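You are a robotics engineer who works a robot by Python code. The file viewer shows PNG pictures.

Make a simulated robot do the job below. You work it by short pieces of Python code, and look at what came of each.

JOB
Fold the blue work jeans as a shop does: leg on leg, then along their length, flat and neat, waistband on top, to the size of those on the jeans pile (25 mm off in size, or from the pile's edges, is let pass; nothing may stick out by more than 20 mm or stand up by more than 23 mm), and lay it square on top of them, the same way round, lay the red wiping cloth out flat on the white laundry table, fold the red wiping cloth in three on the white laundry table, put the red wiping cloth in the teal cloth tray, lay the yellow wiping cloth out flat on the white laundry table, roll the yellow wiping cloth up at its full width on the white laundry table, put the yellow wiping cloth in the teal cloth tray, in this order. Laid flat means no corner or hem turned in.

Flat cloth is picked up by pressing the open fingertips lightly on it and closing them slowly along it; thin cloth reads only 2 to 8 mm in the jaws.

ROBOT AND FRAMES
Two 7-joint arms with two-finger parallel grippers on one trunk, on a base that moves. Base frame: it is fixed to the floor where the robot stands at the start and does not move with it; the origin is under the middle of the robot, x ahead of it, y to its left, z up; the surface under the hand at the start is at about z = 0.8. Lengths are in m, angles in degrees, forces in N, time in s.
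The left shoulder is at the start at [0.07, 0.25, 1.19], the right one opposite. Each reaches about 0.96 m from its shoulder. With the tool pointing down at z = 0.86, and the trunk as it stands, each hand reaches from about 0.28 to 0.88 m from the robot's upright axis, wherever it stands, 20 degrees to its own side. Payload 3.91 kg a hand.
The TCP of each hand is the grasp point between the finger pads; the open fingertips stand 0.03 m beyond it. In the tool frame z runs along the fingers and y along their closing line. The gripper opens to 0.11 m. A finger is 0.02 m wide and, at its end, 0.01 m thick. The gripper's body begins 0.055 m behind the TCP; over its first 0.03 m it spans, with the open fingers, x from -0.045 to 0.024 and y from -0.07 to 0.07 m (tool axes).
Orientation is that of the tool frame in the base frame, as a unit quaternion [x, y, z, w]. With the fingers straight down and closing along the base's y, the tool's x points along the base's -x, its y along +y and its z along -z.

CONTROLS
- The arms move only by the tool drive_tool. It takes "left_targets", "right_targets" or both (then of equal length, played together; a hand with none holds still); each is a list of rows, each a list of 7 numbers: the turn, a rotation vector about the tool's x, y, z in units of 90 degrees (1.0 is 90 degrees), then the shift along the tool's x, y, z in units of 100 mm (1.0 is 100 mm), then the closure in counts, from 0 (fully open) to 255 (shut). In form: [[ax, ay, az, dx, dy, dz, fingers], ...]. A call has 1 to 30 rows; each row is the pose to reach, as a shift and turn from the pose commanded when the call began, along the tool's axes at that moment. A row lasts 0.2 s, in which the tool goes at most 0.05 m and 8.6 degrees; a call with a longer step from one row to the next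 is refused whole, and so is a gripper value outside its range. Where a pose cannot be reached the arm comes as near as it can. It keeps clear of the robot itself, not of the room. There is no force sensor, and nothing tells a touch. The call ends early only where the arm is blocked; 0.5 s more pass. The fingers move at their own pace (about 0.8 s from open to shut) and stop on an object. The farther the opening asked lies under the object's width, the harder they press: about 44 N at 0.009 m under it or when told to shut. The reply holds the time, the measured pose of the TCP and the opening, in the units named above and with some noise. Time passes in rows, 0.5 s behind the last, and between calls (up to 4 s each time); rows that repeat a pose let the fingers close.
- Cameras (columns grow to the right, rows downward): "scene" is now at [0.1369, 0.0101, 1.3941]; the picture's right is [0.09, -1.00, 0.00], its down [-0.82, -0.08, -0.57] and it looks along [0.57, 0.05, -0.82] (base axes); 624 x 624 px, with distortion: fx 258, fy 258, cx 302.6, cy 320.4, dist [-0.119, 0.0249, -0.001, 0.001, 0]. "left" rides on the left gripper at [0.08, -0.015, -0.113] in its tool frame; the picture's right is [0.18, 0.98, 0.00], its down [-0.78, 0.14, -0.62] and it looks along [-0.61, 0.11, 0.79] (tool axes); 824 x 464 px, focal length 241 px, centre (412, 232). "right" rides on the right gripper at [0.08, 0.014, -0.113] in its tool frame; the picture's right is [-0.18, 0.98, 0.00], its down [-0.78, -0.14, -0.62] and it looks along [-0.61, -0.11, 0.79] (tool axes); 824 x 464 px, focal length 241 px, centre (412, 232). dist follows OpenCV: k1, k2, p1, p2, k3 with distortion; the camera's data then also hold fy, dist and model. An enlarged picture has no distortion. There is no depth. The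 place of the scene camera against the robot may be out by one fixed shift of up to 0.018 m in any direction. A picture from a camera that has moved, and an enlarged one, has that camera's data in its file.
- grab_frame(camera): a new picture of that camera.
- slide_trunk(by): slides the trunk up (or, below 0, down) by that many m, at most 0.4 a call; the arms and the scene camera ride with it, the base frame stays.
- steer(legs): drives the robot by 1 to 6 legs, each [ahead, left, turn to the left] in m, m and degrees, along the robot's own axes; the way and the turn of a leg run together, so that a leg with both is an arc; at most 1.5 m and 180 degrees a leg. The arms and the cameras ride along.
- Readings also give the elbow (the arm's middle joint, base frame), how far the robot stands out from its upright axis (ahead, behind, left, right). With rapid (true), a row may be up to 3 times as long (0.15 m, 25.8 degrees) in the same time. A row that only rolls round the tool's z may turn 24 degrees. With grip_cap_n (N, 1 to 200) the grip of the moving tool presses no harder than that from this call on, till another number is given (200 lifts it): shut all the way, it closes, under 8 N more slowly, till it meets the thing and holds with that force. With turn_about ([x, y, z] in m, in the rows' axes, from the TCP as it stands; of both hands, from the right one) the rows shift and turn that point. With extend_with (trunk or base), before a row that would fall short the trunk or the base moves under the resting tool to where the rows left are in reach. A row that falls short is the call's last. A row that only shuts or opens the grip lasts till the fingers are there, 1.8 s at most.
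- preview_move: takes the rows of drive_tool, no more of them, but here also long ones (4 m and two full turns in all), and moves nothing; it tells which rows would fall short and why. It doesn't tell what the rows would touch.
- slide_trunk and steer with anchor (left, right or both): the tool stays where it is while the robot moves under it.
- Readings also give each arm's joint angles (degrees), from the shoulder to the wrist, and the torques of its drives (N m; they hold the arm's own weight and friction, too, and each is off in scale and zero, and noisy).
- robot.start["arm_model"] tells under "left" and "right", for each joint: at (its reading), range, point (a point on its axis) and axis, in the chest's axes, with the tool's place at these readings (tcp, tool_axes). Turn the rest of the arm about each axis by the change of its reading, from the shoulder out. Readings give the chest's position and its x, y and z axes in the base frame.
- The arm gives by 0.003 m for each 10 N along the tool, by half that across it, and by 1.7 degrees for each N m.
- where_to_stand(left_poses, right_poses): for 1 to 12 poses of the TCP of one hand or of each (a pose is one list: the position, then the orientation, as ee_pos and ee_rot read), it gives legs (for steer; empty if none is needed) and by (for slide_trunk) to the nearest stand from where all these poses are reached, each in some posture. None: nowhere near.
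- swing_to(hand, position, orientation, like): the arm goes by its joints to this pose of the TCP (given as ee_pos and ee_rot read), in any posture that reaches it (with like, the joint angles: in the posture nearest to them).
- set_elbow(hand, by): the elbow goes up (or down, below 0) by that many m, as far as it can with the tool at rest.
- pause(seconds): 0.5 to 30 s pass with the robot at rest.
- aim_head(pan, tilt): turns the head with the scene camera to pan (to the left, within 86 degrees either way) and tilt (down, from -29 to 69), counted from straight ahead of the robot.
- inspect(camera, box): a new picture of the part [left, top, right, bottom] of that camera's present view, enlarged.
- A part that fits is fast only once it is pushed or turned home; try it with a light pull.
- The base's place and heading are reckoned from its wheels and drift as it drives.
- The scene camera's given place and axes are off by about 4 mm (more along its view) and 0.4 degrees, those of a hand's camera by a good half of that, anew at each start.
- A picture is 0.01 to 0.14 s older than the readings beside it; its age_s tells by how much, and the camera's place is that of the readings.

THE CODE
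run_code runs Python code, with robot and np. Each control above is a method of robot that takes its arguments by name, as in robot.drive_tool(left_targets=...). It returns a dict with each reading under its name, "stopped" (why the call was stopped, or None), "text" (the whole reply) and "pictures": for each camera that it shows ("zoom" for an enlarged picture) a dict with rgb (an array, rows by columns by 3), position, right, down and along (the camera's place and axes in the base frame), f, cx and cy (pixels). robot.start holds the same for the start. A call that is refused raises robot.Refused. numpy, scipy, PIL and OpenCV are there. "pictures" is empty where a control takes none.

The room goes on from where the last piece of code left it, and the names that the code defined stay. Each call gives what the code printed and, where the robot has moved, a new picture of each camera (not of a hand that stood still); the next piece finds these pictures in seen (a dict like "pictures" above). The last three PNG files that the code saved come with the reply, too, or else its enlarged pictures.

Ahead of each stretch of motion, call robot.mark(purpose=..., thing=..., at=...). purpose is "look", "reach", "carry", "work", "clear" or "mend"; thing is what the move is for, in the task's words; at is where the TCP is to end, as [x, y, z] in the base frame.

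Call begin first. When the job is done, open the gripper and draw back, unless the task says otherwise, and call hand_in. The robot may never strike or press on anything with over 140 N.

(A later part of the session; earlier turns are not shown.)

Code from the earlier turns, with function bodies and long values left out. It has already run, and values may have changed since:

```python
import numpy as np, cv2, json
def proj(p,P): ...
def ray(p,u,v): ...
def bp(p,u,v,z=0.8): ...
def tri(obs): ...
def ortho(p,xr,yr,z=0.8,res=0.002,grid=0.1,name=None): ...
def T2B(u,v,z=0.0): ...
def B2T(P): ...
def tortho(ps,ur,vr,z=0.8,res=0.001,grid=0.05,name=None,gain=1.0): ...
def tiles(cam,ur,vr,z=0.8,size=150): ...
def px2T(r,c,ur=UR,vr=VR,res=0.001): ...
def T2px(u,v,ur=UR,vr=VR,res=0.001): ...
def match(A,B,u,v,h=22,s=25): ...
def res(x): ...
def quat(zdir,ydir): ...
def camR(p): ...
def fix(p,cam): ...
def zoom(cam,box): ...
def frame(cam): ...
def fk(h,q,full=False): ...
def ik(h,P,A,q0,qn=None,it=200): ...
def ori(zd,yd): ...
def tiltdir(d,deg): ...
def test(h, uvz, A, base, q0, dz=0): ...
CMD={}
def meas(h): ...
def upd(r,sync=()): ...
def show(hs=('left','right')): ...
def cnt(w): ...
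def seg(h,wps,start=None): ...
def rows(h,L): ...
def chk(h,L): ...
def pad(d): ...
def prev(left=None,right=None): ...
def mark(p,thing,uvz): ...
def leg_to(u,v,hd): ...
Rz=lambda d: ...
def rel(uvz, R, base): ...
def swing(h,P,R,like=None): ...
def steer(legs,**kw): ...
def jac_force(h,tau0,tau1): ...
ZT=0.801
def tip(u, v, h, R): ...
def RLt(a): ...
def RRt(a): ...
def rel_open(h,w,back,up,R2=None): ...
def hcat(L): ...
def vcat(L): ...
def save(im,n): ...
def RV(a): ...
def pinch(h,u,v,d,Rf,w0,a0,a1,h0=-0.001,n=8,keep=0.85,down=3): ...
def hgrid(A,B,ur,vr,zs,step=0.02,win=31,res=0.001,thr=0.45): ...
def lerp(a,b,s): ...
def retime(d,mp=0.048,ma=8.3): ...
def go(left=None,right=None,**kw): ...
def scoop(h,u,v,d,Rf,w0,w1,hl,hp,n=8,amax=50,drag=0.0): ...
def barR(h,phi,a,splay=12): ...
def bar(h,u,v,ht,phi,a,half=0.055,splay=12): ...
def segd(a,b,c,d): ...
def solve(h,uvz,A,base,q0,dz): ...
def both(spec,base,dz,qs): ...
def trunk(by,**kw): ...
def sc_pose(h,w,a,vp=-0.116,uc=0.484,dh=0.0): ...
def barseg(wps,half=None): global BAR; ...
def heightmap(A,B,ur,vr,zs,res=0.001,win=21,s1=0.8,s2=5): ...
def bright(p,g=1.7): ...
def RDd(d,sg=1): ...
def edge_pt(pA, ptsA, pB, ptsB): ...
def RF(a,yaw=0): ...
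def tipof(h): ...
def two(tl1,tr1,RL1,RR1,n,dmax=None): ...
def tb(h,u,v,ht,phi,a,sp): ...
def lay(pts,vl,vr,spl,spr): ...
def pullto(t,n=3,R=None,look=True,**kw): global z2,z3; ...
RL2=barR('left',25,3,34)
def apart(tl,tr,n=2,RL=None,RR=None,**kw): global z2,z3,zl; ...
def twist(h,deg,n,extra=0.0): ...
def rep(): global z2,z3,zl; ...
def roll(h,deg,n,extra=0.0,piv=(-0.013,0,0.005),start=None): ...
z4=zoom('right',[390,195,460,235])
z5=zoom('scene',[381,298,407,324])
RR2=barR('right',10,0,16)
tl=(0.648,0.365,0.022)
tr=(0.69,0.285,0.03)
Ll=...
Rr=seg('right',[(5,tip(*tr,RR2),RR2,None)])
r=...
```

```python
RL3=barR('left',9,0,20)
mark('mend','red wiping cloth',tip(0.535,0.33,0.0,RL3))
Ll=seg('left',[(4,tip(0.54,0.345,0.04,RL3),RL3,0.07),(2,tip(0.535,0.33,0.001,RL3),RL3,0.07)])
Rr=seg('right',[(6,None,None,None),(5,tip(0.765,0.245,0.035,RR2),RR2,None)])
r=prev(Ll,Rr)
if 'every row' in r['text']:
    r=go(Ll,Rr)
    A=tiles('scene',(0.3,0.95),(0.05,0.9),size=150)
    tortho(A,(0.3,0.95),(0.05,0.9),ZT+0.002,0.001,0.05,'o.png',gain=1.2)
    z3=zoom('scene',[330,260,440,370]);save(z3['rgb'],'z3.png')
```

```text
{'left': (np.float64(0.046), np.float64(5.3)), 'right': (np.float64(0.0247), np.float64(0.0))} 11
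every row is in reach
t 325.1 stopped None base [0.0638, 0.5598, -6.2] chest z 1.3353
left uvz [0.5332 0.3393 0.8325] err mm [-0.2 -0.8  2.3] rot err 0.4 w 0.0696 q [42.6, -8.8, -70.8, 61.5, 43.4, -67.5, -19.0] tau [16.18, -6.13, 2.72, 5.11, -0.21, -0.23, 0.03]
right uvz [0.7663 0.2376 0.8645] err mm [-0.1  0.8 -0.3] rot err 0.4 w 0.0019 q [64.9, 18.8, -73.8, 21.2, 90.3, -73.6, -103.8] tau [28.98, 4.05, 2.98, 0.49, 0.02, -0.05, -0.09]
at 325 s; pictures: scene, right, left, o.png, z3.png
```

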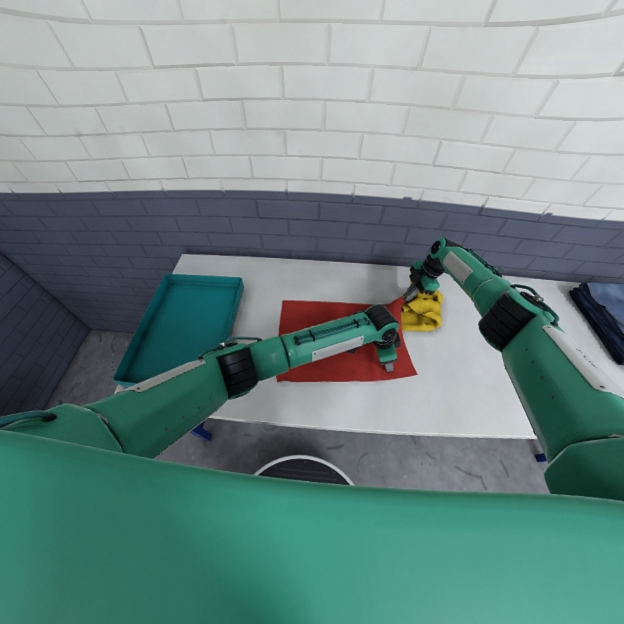

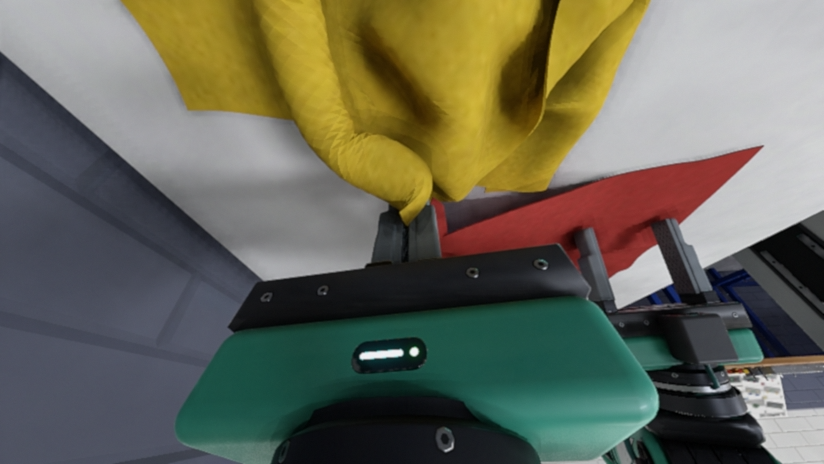

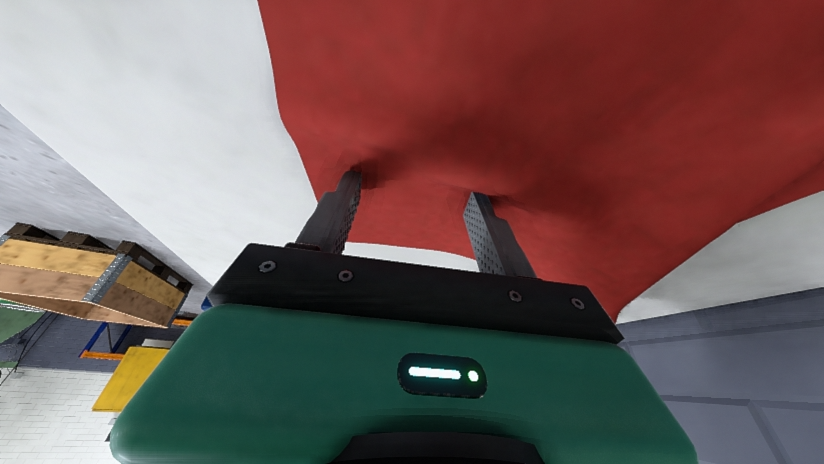

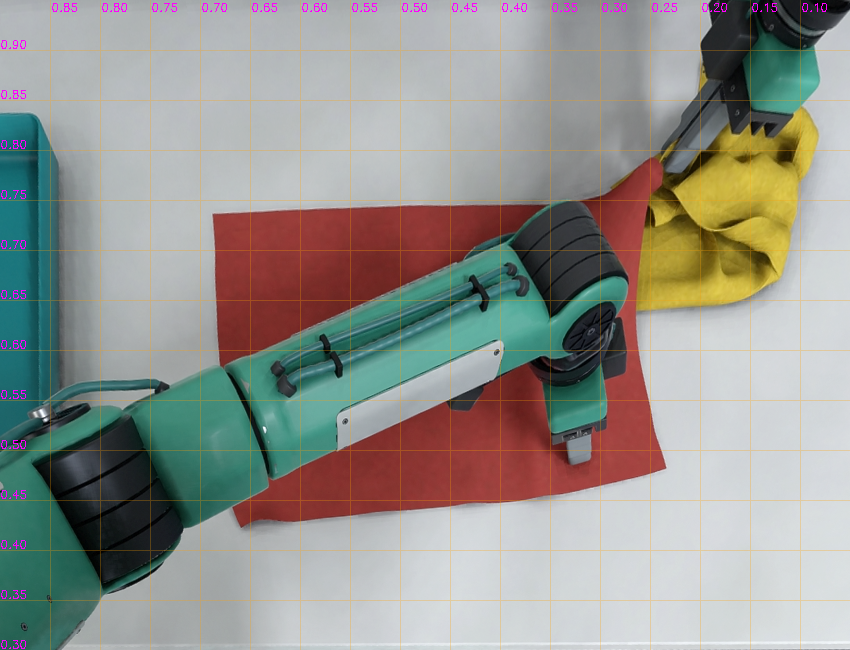

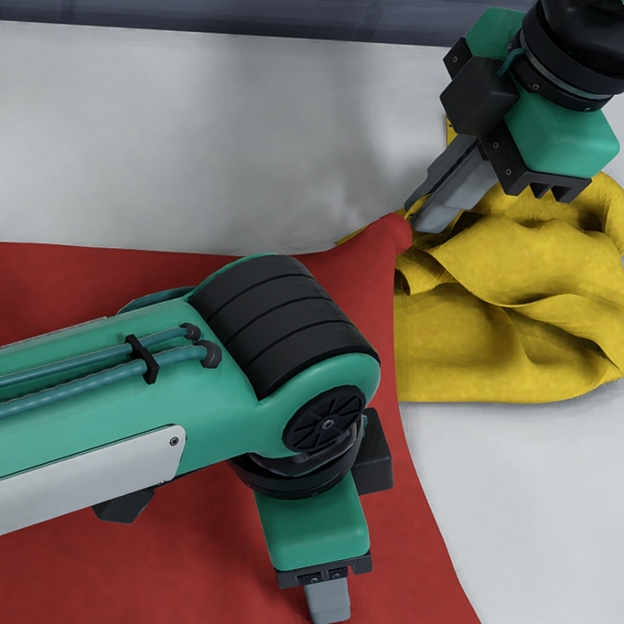

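```python
mark('mend','yellow wiping cloth',tip(0.75,0.22,0.10,RR2))
Rr=seg('right',[(2,tip(0.768,0.243,0.02,RR2),RR2,None),(2,None,None,0.03),(3,tip(0.75,0.225,0.10,RR2),RR2,0.06)])
r=prev(right=Rr)
if 'every row' in r['text']:
    r=go(right=Rr)
    z3=zoom('scene',[365,265,455,355]);save(z3['rgb'],'z3.png')
    z2=zoom('right',[300,100,560,246]);save(z2['rgb'],'z2.png')
```

```text
{'right': (np.float64(0.0417), np.float64(0.0))} 7
right hand would fall short: row 2, 3, 4 (row 2: joint 4 at its end (1 is at the shoulder); short by 0.005 m and 0.0 degrees; another posture of the arm reaches the last pose; with extend_with the robot looks for a place from which the rows are in reach)
at 325 s; pictures: scene
```

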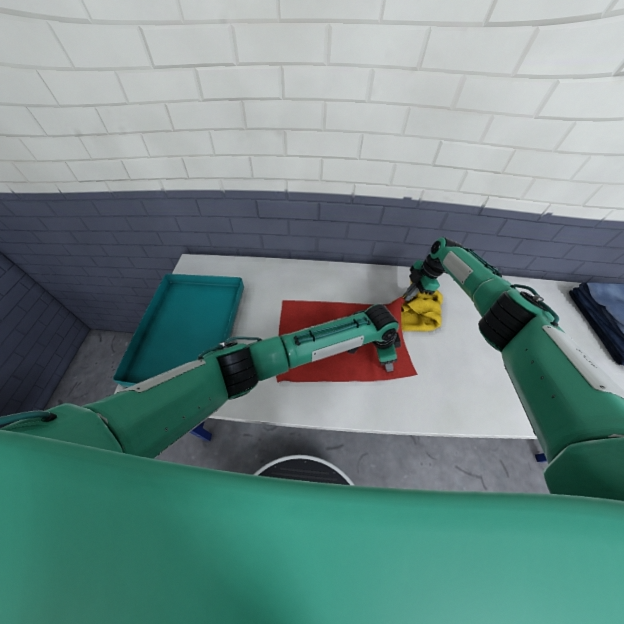

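```python
mark('mend','yellow wiping cloth',tip(0.745,0.225,0.10,RR2))
Rr=seg('right',[(2,None,None,0.03),(3,tip(0.745,0.225,0.10,RR2),RR2,0.06)])
r=prev(right=Rr)
if 'every row' in r['text']:
    r=go(right=Rr)
    z3=zoom('scene',[365,265,455,355]);save(z3['rgb'],'z3.png')
    z2=zoom('right',[300,100,560,246]);save(z2['rgb'],'z2.png')
```

```text
{'right': (np.float64(0.0352), np.float64(0.0))} 5
every row is in reach
t 327.1 stopped None base [0.0638, 0.5598, -6.2] chest z 1.3346
right uvz [0.7456 0.2196 0.93  ] err mm [-0.9  2.7  0.2] rot err 0.4 w 0.0601 q [66.7, 32.3, -75.6, 45.5, 90.9, -77.3, -91.6] tau [27.0, 5.03, 6.13, -0.07, 0.0, -0.27, -0.14]
at 327 s; pictures: scene, right, z3.png, z2.png
```

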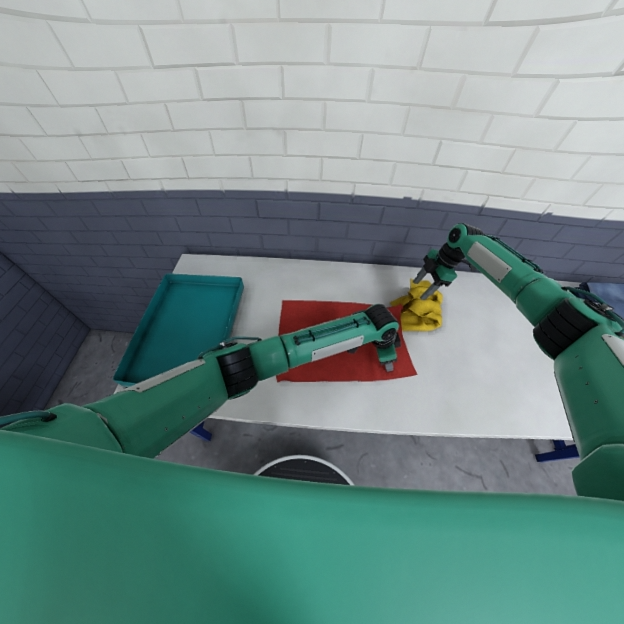

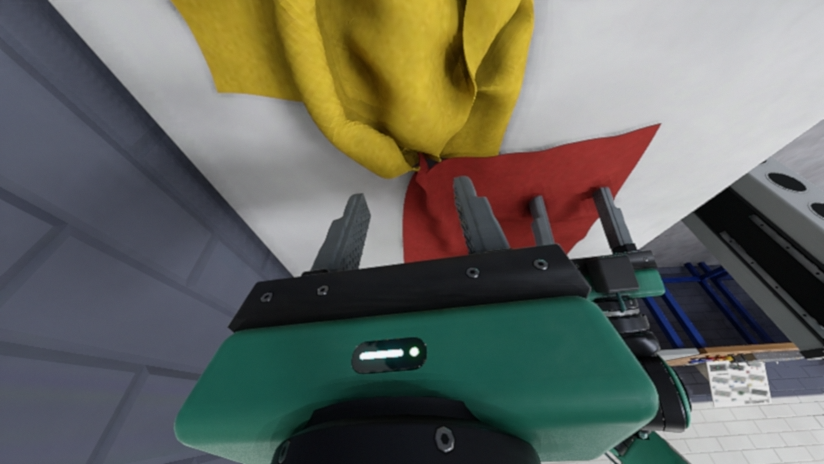

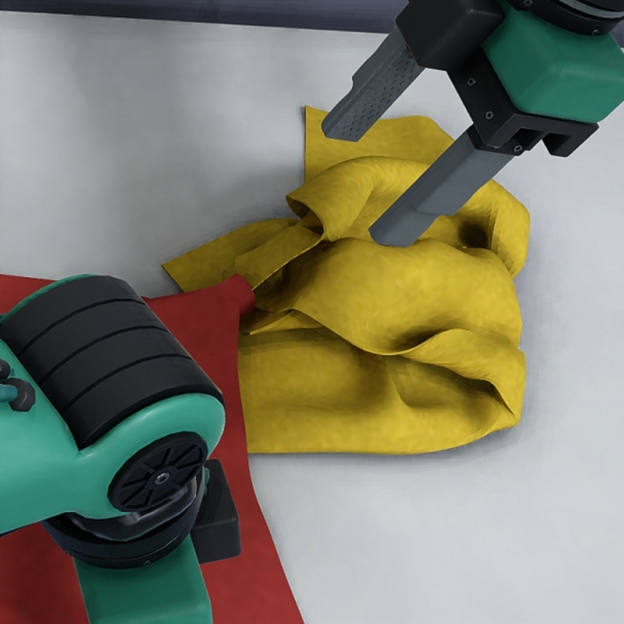

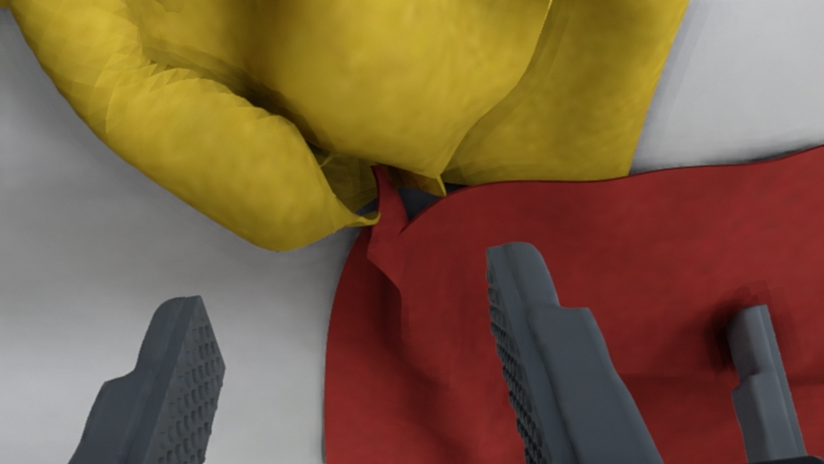

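```python
z4=zoom('right',[385,140,465,185]);save(bright(z4['rgb']) ,'z4.png')
z5=zoom('scene',[386,292,412,318]);save(z5['rgb'],'z5.png')
import inspect as _i;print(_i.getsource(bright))
```

```text
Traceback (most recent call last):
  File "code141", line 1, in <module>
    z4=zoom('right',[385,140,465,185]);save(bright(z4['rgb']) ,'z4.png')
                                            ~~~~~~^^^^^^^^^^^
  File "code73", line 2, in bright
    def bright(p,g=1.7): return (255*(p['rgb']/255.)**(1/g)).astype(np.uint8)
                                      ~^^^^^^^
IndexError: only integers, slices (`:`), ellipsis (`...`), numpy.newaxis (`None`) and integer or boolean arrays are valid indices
at 327 s; pictures: 874_zoom.png
```

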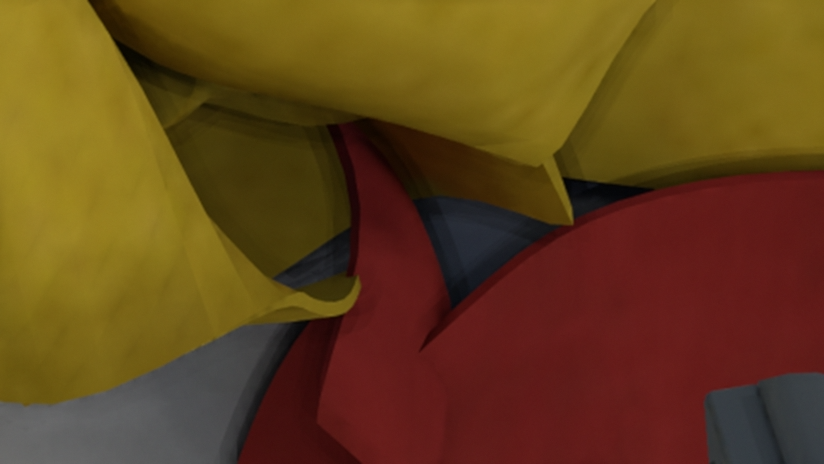

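```python
RR4=barR('right',0,0,8)
mark('mend','yellow wiping cloth',tip(0.665,0.07,0.025,RR4))
Rr=seg('right',[(2,tip(0.705,0.20,0.06,RR4),RR4,0.08),(2,tip(0.70,0.195,0.005,RR4),RR4,0.08),(5,None,None,0.0),(1,None,None,0.0),(2,tip(0.695,0.175,0.03,RR4),RR4,None),(4,tip(0.67,0.085,0.03,RR4),RR4,None)])
r=prev(right=Rr)
if 'every row' in r['text']:
    r=go(right=Rr)
    z3=zoom('scene',[365,265,475,375]);save(z3['rgb'],'z3.png')
    z5=zoom('scene',[386,290,416,320]);save(z5['rgb'],'z5.png')
```

```text
{'right': (np.float64(0.0349), np.float64(6.4))} 16
every row is in reach
t 333.4 stopped None base [0.0638, 0.5598, -6.2] chest z 1.3354
right uvz [0.6698 0.0818 0.8615] err mm [-0.2  1.   0.8] rot err 0.5 w 0.0033 q [57.8, 46.2, -75.6, 54.3, 85.4, -68.7, -85.7] tau [23.46, 8.58, 7.49, 0.18, -0.23, -0.17, -0.12]
at 333 s; pictures: scene, right, z3.png, z5.png
```

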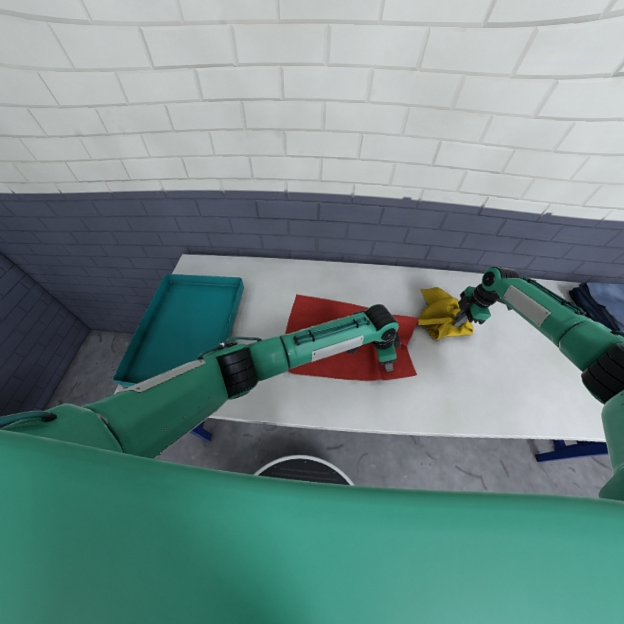

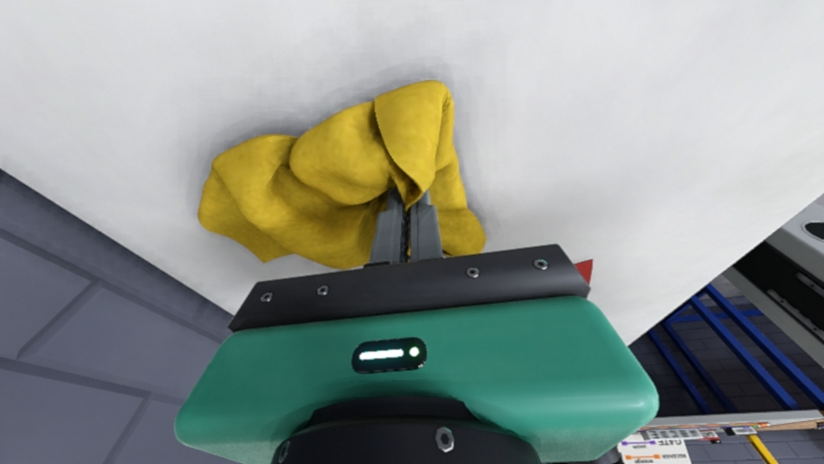

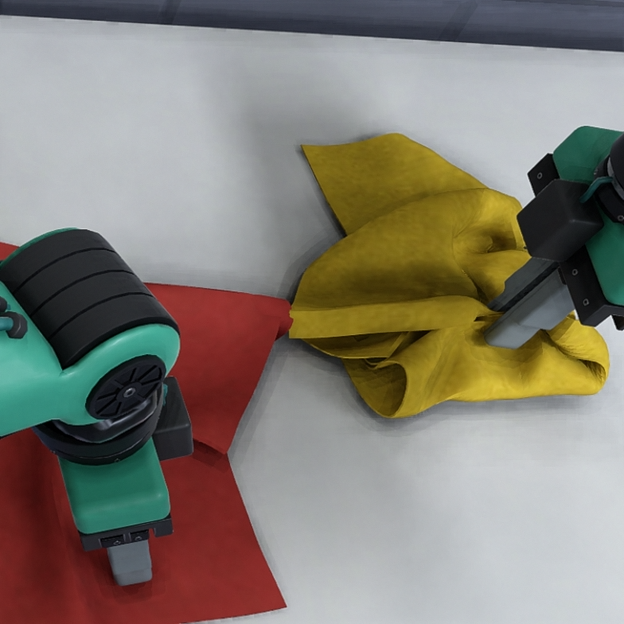

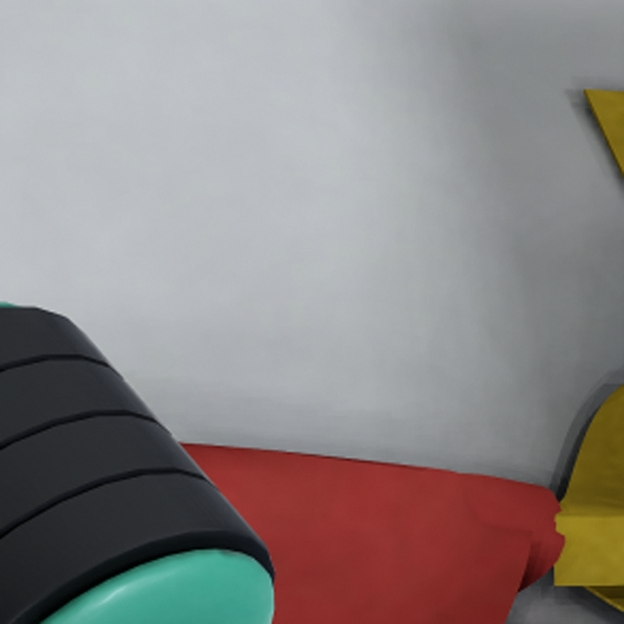

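```python
RL4=barR('left',0,0,10)
mark('mend','red wiping cloth',tip(0.60,0.62,0.16,RL4))
Ll=seg('left',[(2,tip(0.535,0.34,0.06,RL3),RL3,None),(7,tip(0.60,0.62,0.16,RL4),RL4,0.08)])
r=prev(Ll)
if 'every row' in r['text']:
    r=go(Ll)
    A=tiles('scene',(0.3,0.95),(0.0,0.9),size=150)
    tortho(A,(0.3,0.95),(0.0,0.9),ZT+0.002,0.001,0.05,'o.png',gain=1.2)
    z5=zoom('scene',[398,305,432,339]);save(z5['rgb'],'z5.png')
```

```text
{'left': (np.float64(0.065), np.float64(1.9))} 9
every row is in reach
t 336.3 stopped None base [0.0638, 0.5598, -6.2] chest z 1.3351
left uvz [0.5993 0.6265 0.9912] err mm [-0.7  1.3  0.7] rot err 0.1 w 0.0795 q [52.5, 23.5, -60.3, 92.4, 61.1, -93.3, -32.9] tau [23.09, 0.99, 8.23, 5.03, -0.14, 0.22, 0.08]
at 336 s; pictures: scene, left, o.png, z5.png
```

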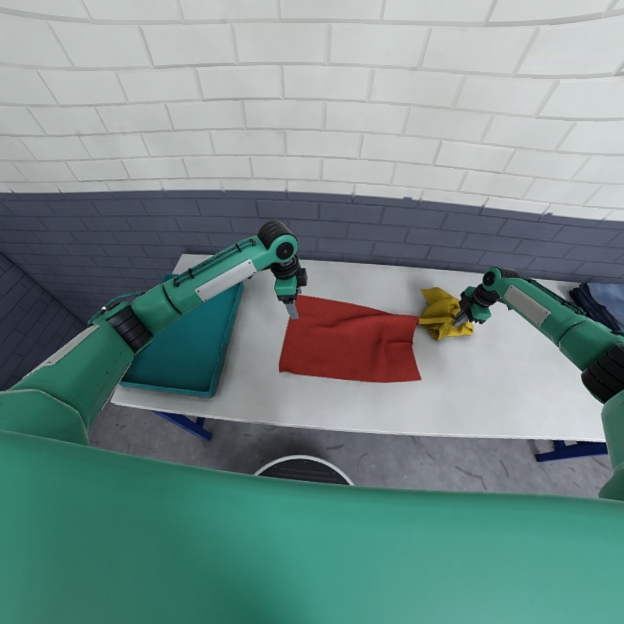

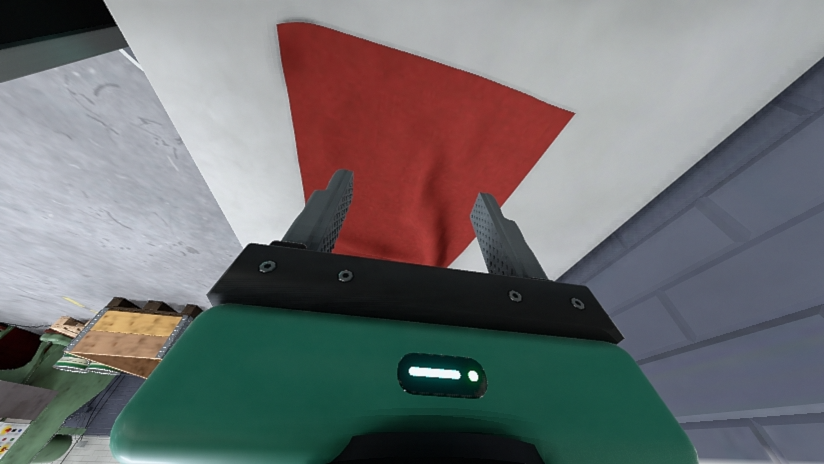

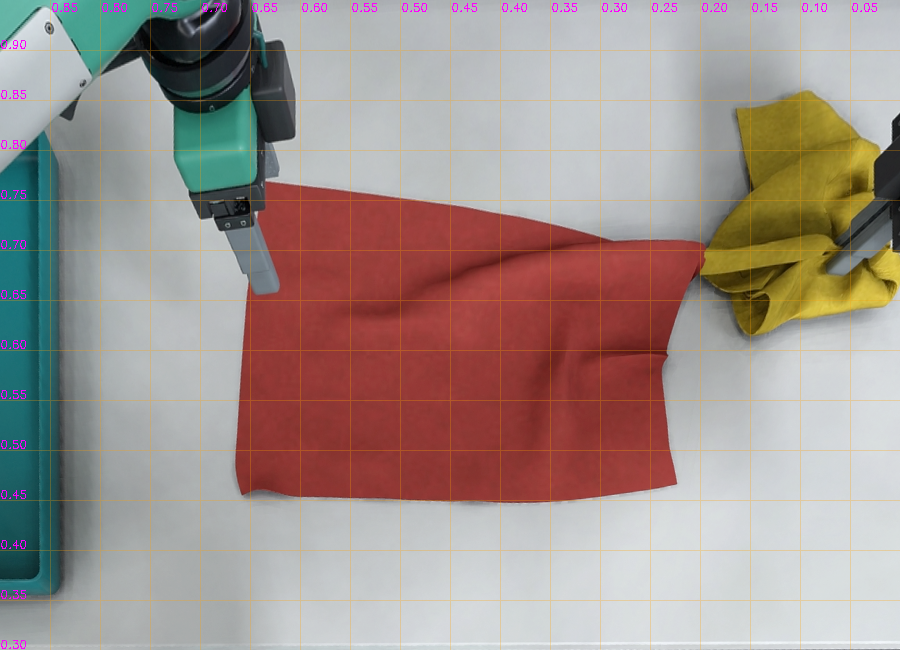

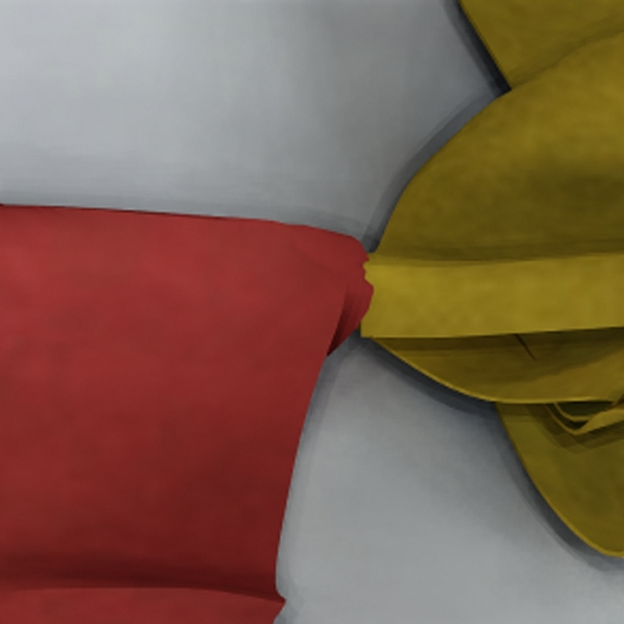

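```python
mark('mend','red wiping cloth',tip(0.71,0.31,0.075,RL3))
RL5=barR('left',5,10,30)
Rr=seg('right',[(5,tip(0.755,0.09,0.04,barR('right',0,10,8)),barR('right',0,10,8),None)])
Ll=seg('left',[(8,tip(0.70,0.31,0.075,RL5),RL5,0.06)])
r=prev(Ll,Rr)
if 'every row' in r['text']:
    r=go(Ll,Rr)
    z5=zoom('scene',[385,280,445,340]);save(z5['rgb'],'z5.png')
    zl=zoom('left',[330,150,490,240]);save(zl['rgb'],'zl.png')
```

```text
{'left': (np.float64(0.0409), np.float64(2.8)), 'right': (np.float64(0.0161), np.float64(2.0))} 8
every row is in reach
t 339.6 stopped None base [0.0638, 0.5598, -6.2] chest z 1.3357
left uvz [0.6928 0.3255 0.9009] err mm [-1.4  0.9 -0.7] rot err 0.3 w 0.0591 q [55.3, -17.5, -59.1, 34.4, 52.7, -54.0, -47.4] tau [24.84, -7.99, 3.0, 7.17, -0.13, 0.51, 0.09]
right uvz [0.7493 0.0856 0.8715] err mm [-0.6 -0.2  1.2] rot err 0.3 w 0.0033 q [61.2, 37.7, -73.5, 39.3, 85.6, -61.6, -94.3] tau [25.43, 7.65, 5.47, 0.36, -0.03, 0.01, -0.24]
at 340 s; pictures: scene, right, left, z5.png, zl.png
```

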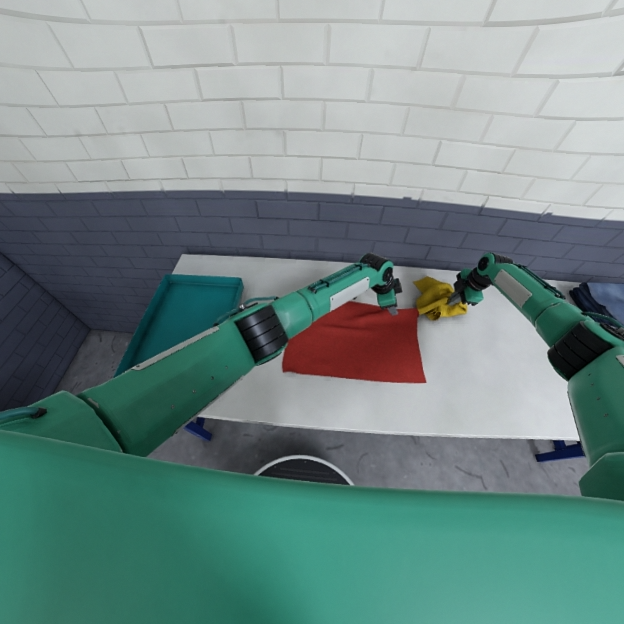

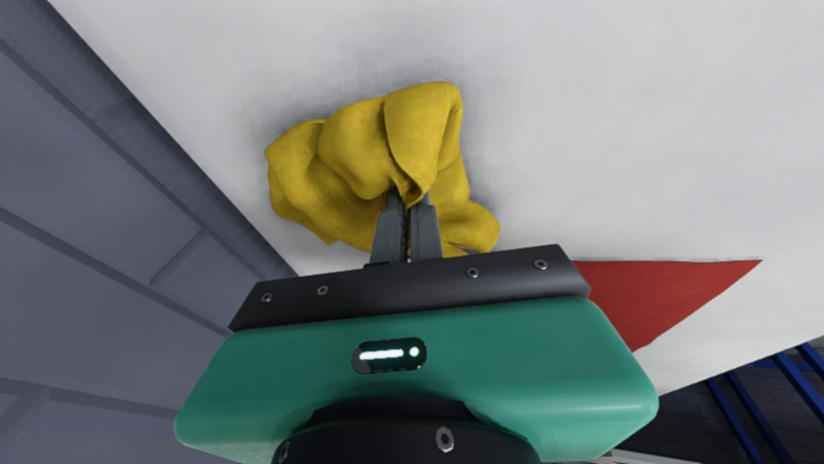

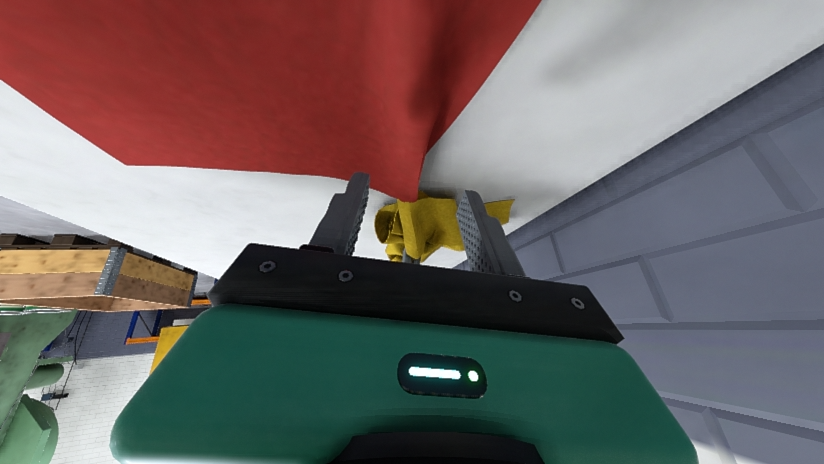

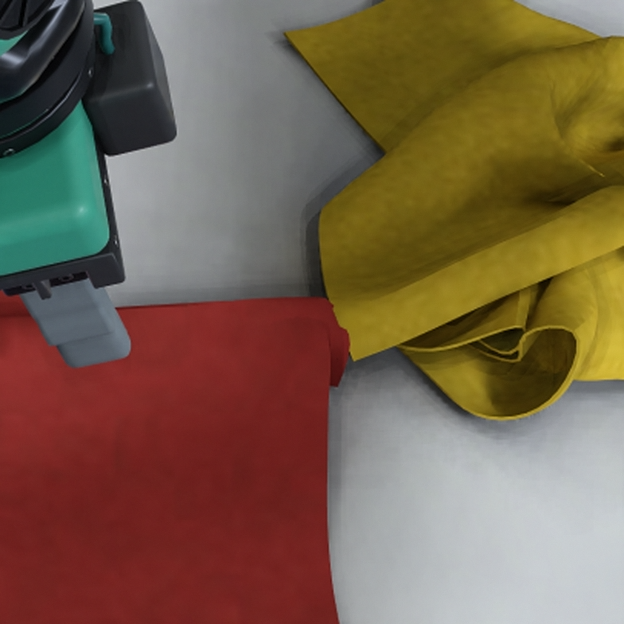

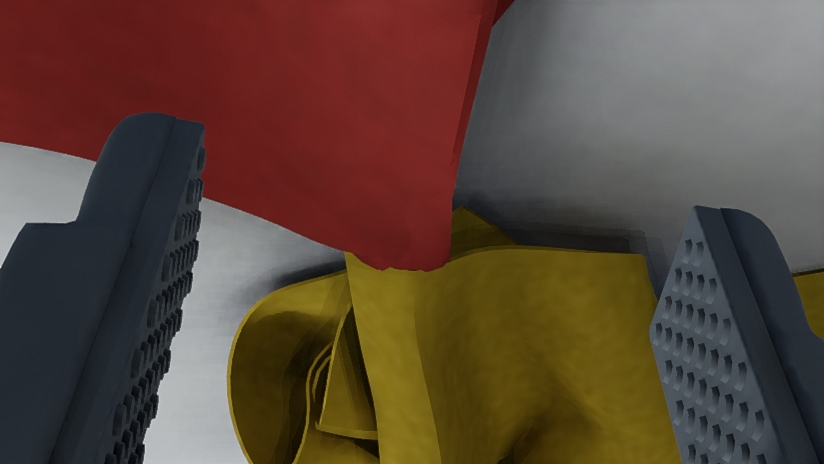

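```python
zl2=zoom('left',[385,183,435,211]);save(bright(zl2,1.4),'zl.png')
z6=zoom('scene',[409,302,427,320]);save(bright(z6,1.4),'z5.png')
```

```text
at 340 s; pictures: zl.png, z5.png
```

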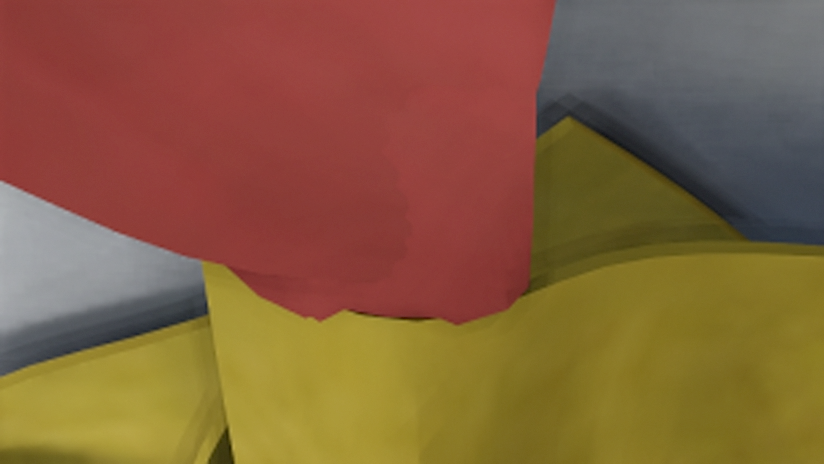

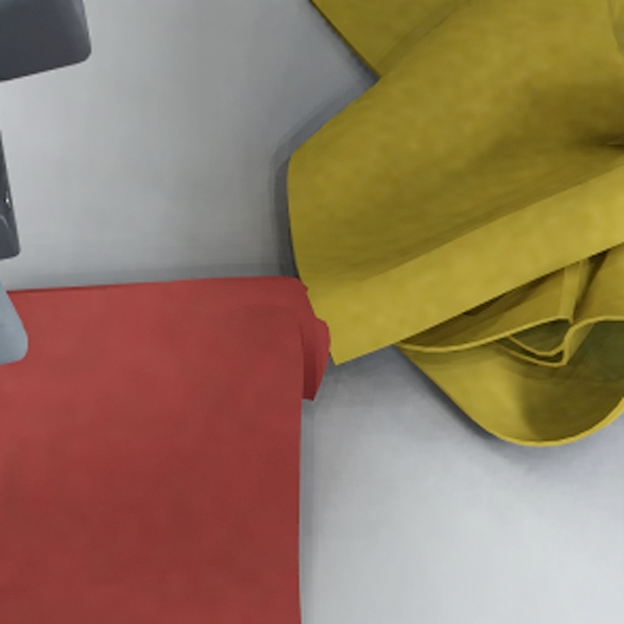

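```python
A=tiles('scene',(0.55,0.85),(0.1,0.6),size=120);B=tiles('left',(0.55,0.85),(0.1,0.6),size=260)
im=vcat([tortho(A,(0.6,0.85),(0.1,0.6),ZT+0.002,0.0006,0.02,gain=1.3),tortho(B,(0.6,0.85),(0.1,0.6),ZT+0.002,0.0006,0.02,gain=1.3)]);save(im,'o.png')
for n,o in {'ycorner':[(zl2,205,262),(z6,336,363)],'curl':[(zl2,528,295),(z6,303,283)]}.items():
    X,e=tri(o);print(n,B2T(X).round(4),np.round(e,4))
```

```text
ycorner [0.713  0.1916 0.8113] [0.0027 0.0027]
curl [0.7359 0.1981 0.8161] [0.0035 0.0035]
at 340 s; pictures: o.png
```

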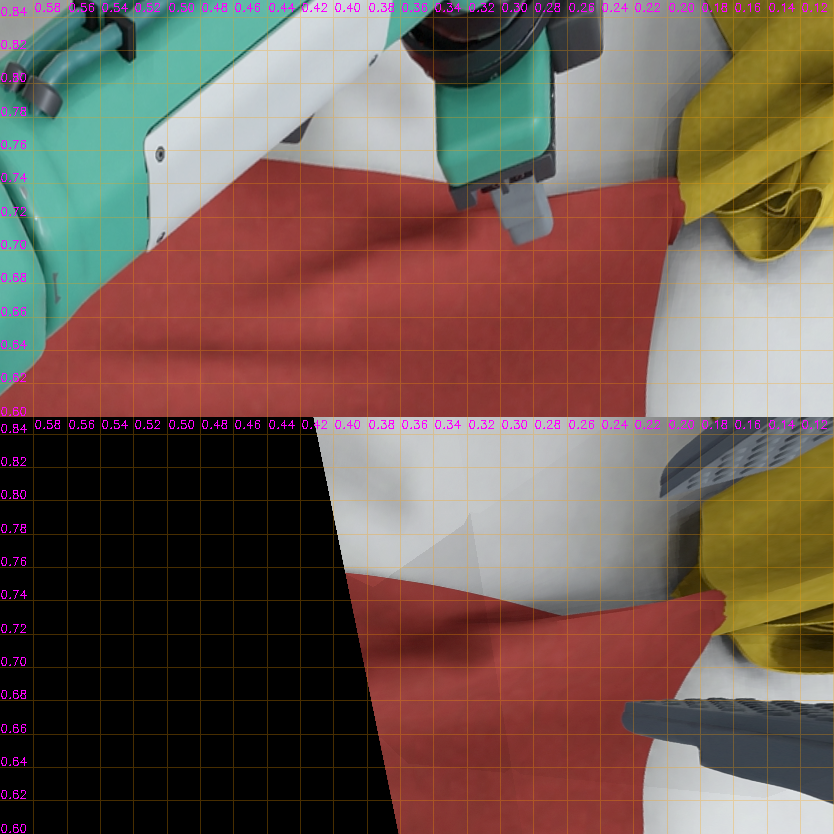

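```python
mark('reach','red wiping cloth',B2T(CMD['left'][0]))
lg=leg_to(0.10,0.44,0);print(lg)
r=steer([lg],anchor='both');print(r['text'][:300])
A=tiles('scene',(0.4,0.9),(0.0,0.75),size=150);B=tiles('left',(0.55,0.85),(0.1,0.6),size=260)
tortho(A,(0.4,0.9),(0.0,0.75),ZT+0.002,0.001,0.05,'o.png',gain=1.2)
tortho(B,(0.6,0.85),(0.1,0.6),ZT+0.002,0.0006,0.02,'o2.png',gain=1.3)
```

```text
[0.09484193960757843, -0.12319122966374983, 0.25]
t 343.5 stopped None base [0.1442, 0.4291, -6.1] chest z 1.3353
left uvz [0.6908 0.3283 0.9022] err mm [0. 0. 0.] rot err 0.0 w 0.0591 q [42.8, 8.1, -63.4, 80.3, 46.7, -64.0, -30.3] tau [22.11, -3.95, 6.45, 6.6, -0.09, 0.69, 0.01]
right uvz [0.7476 0.0892 0.8721] err mm [0. 0. 0.] rot err 0.0 w 0.0033 q [57.1, 48.8, -80.3, 78.5, 73.3, -58.3, -60.6] tau [21.19, 8.77, 8.91, 0.55, -0.25, 0.09, -0.24]
time: 343.5
left_ee_pos: [0.7211, 0.2549, 0.9022]
left_ee_rot: [0.701, 0.66, -0.125, 0.24]
left_gripper_width: 0.0591
left_joint angles: [42.8, 8.1, -63.4, 80.3, 46.7, -64.0, -30.3]
left_joint torques: [22.11, -3.95, 6.45, 6.6, -0.09, 0.69, 0.01]
left_elbow: [0.5207, 0.6794, 1.0506]
right_ee_pos: [0
at 343 s; pictures: scene, right, o.png, o2.png
```

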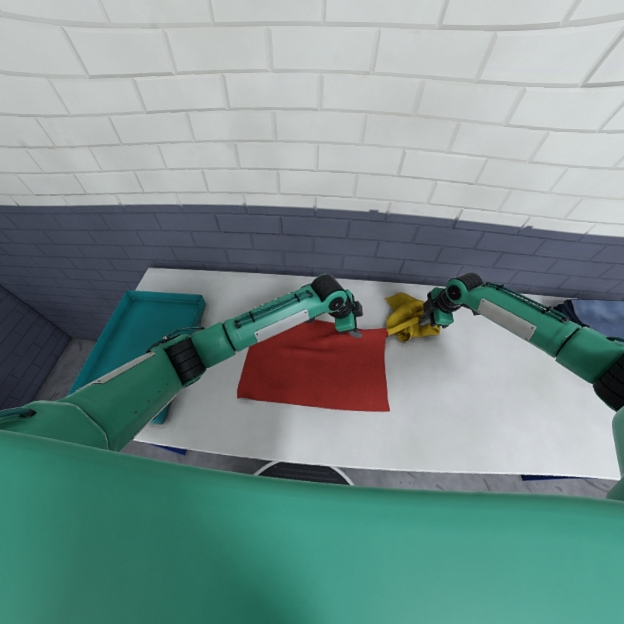

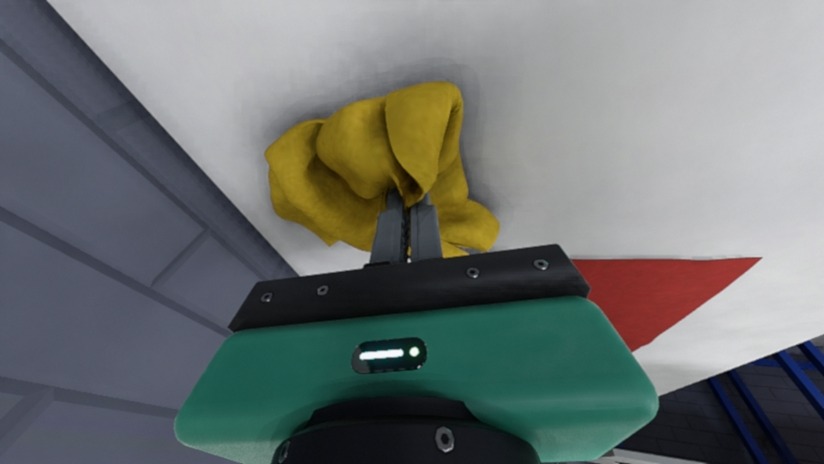

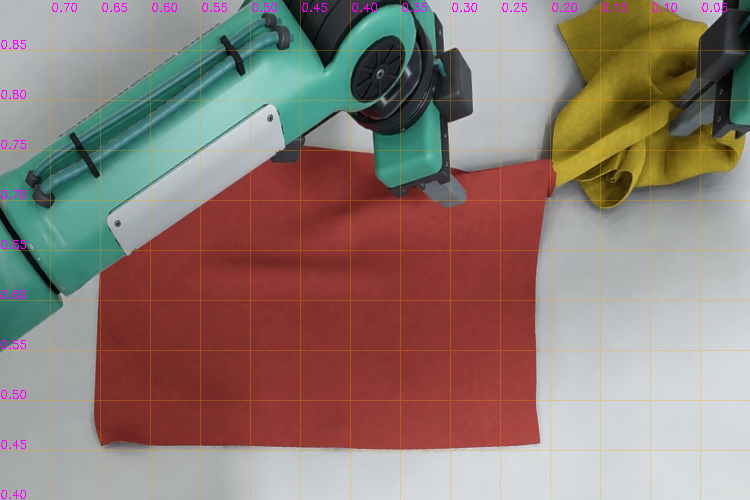

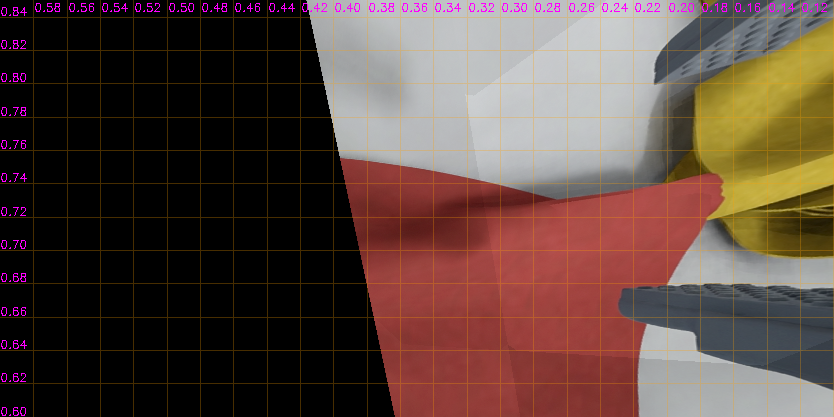

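```python
RL5=barR('left',0,0,10);RR5=barR('right',0,5,8)
mark('mend','red wiping cloth',tip(0.718,0.318,0.0,RL5))
Ll=seg('left',[(3,tip(0.7025,0.318,0.025,RL5),RL5,0.055),(2,tip(0.7025,0.318,0.0005,RL5),RL5,0.055),(1,None,None,None),(5,tip(0.7185,0.318,0.0005,RL5),RL5,0.087)])
Rr=seg('right',[(4,tip(0.758,0.10,0.05,RR5),RR5,None),(3,tip(0.765,0.102,0.07,RR5),RR5,None)])
r=prev(Ll,Rr)
if 'every row' in r['text']:
    r=go(Ll,Rr)
    z5=zoom('scene',[335,285,425,375]);save(z5['rgb'],'z5.png')
    zl=zoom('left',[300,130,540,265]);save(bright(zl,1.3),'zl.png')
```

```text
{'left': (np.float64(0.018), np.float64(7.5)), 'right': (np.float64(0.0086), np.float64(1.2))} 11
every row is in reach
t 346.5 stopped None base [0.1441, 0.4292, -6.1] chest z 1.3353
left uvz [0.7187 0.3224 0.8318] err mm [ 0.2 -0.8  0.8] rot err 0.4 w 0.0865 q [50.3, -5.7, -68.4, 50.5, 50.4, -74.2, -39.7] tau [21.5, -4.48, 4.11, 4.73, -0.39, 0.16, 0.04]
right uvz [0.7625 0.0986 0.8998] err mm [ 0.1  0.7 -0.8] rot err 0.3 w 0.0033 q [60.4, 46.1, -79.1, 75.0, 77.8, -65.9, -62.8] tau [23.18, 7.54, 9.24, 0.67, -0.26, -0.04, -0.12]
at 347 s; pictures: scene, right, left, z5.png, zl.png
```

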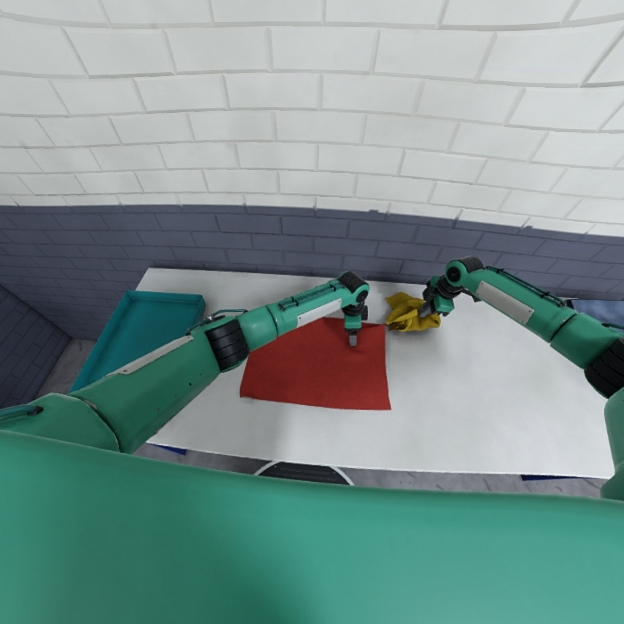

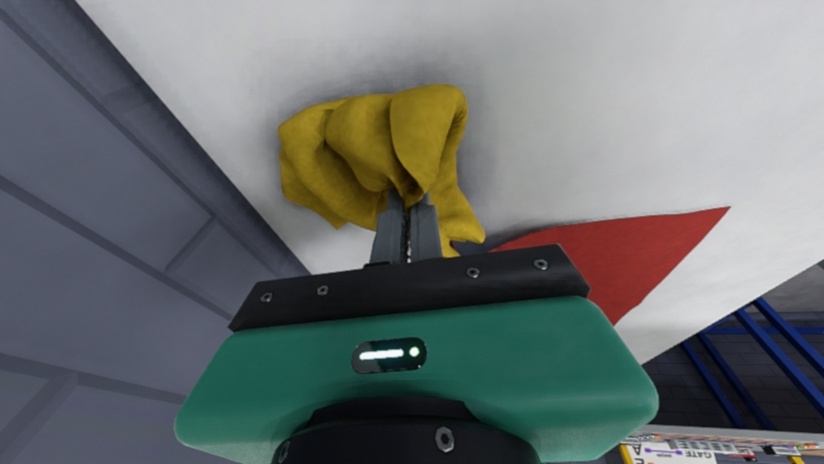

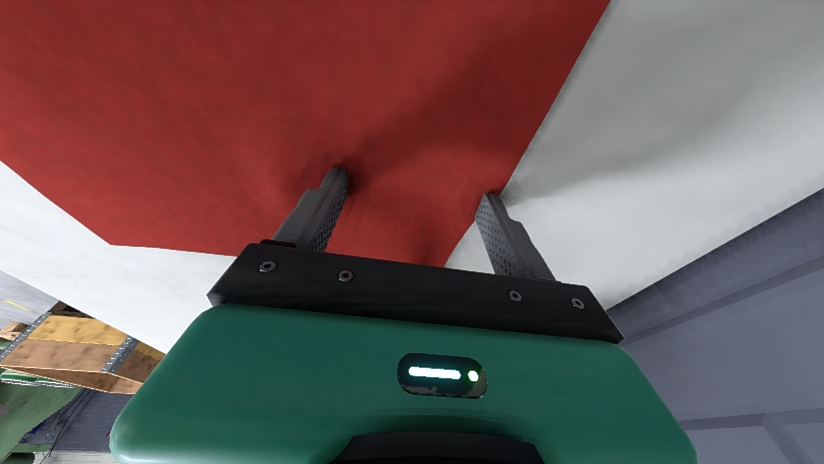

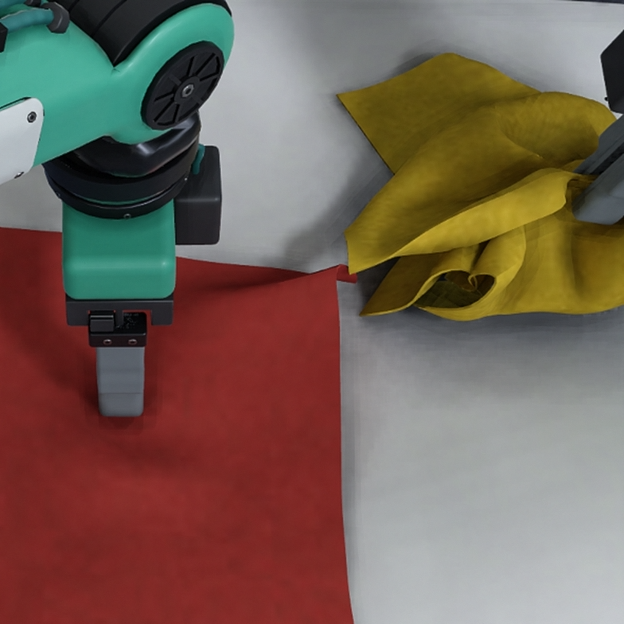

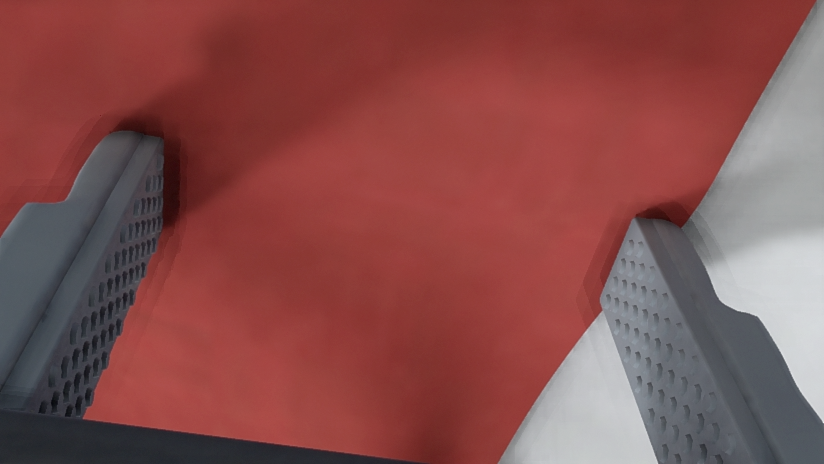

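```python
RL6=barR('left',0,0,20)
mark('mend','red wiping cloth',tip(0.72,0.255,0.055,RL6))
Ll=seg('left',[(2,tip(0.7185,0.318,0.04,RL5),RL5,None),(2,tip(0.722,0.258,0.058,RL6),RL6,0.055)])
r=prev(Ll)
if 'every row' in r['text']:
    r=go(Ll)
    z5=zoom('scene',[368,305,408,345]);save(bright(z5,1.3),'z5.png')
    zl=zoom('left',[350,150,510,240]);save(bright(zl,1.3),'zl.png')
    B=tiles('left',(0.65,0.85),(0.1,0.4),size=200)
    tortho(B,(0.65,0.85),(0.1,0.4),ZT+0.002,0.0004,0.02,'o2.png',gain=1.3)
```

```text
{'left': (np.float64(0.0383), np.float64(5.0))} 4
every row is in reach
t 348.0 stopped None base [0.1441, 0.4292, -6.1] chest z 1.336
left uvz [0.7231 0.2679 0.8869] err mm [ 1.1 -0.4 -0.3] rot err 0.4 w 0.0549 q [51.2, -8.0, -63.3, 52.7, 53.6, -72.5, -40.1] tau [24.06, -6.88, 5.15, 7.08, -0.1, 0.48, 0.1]
at 348 s; pictures: scene, left, z5.png, zl.png, o2.png
```

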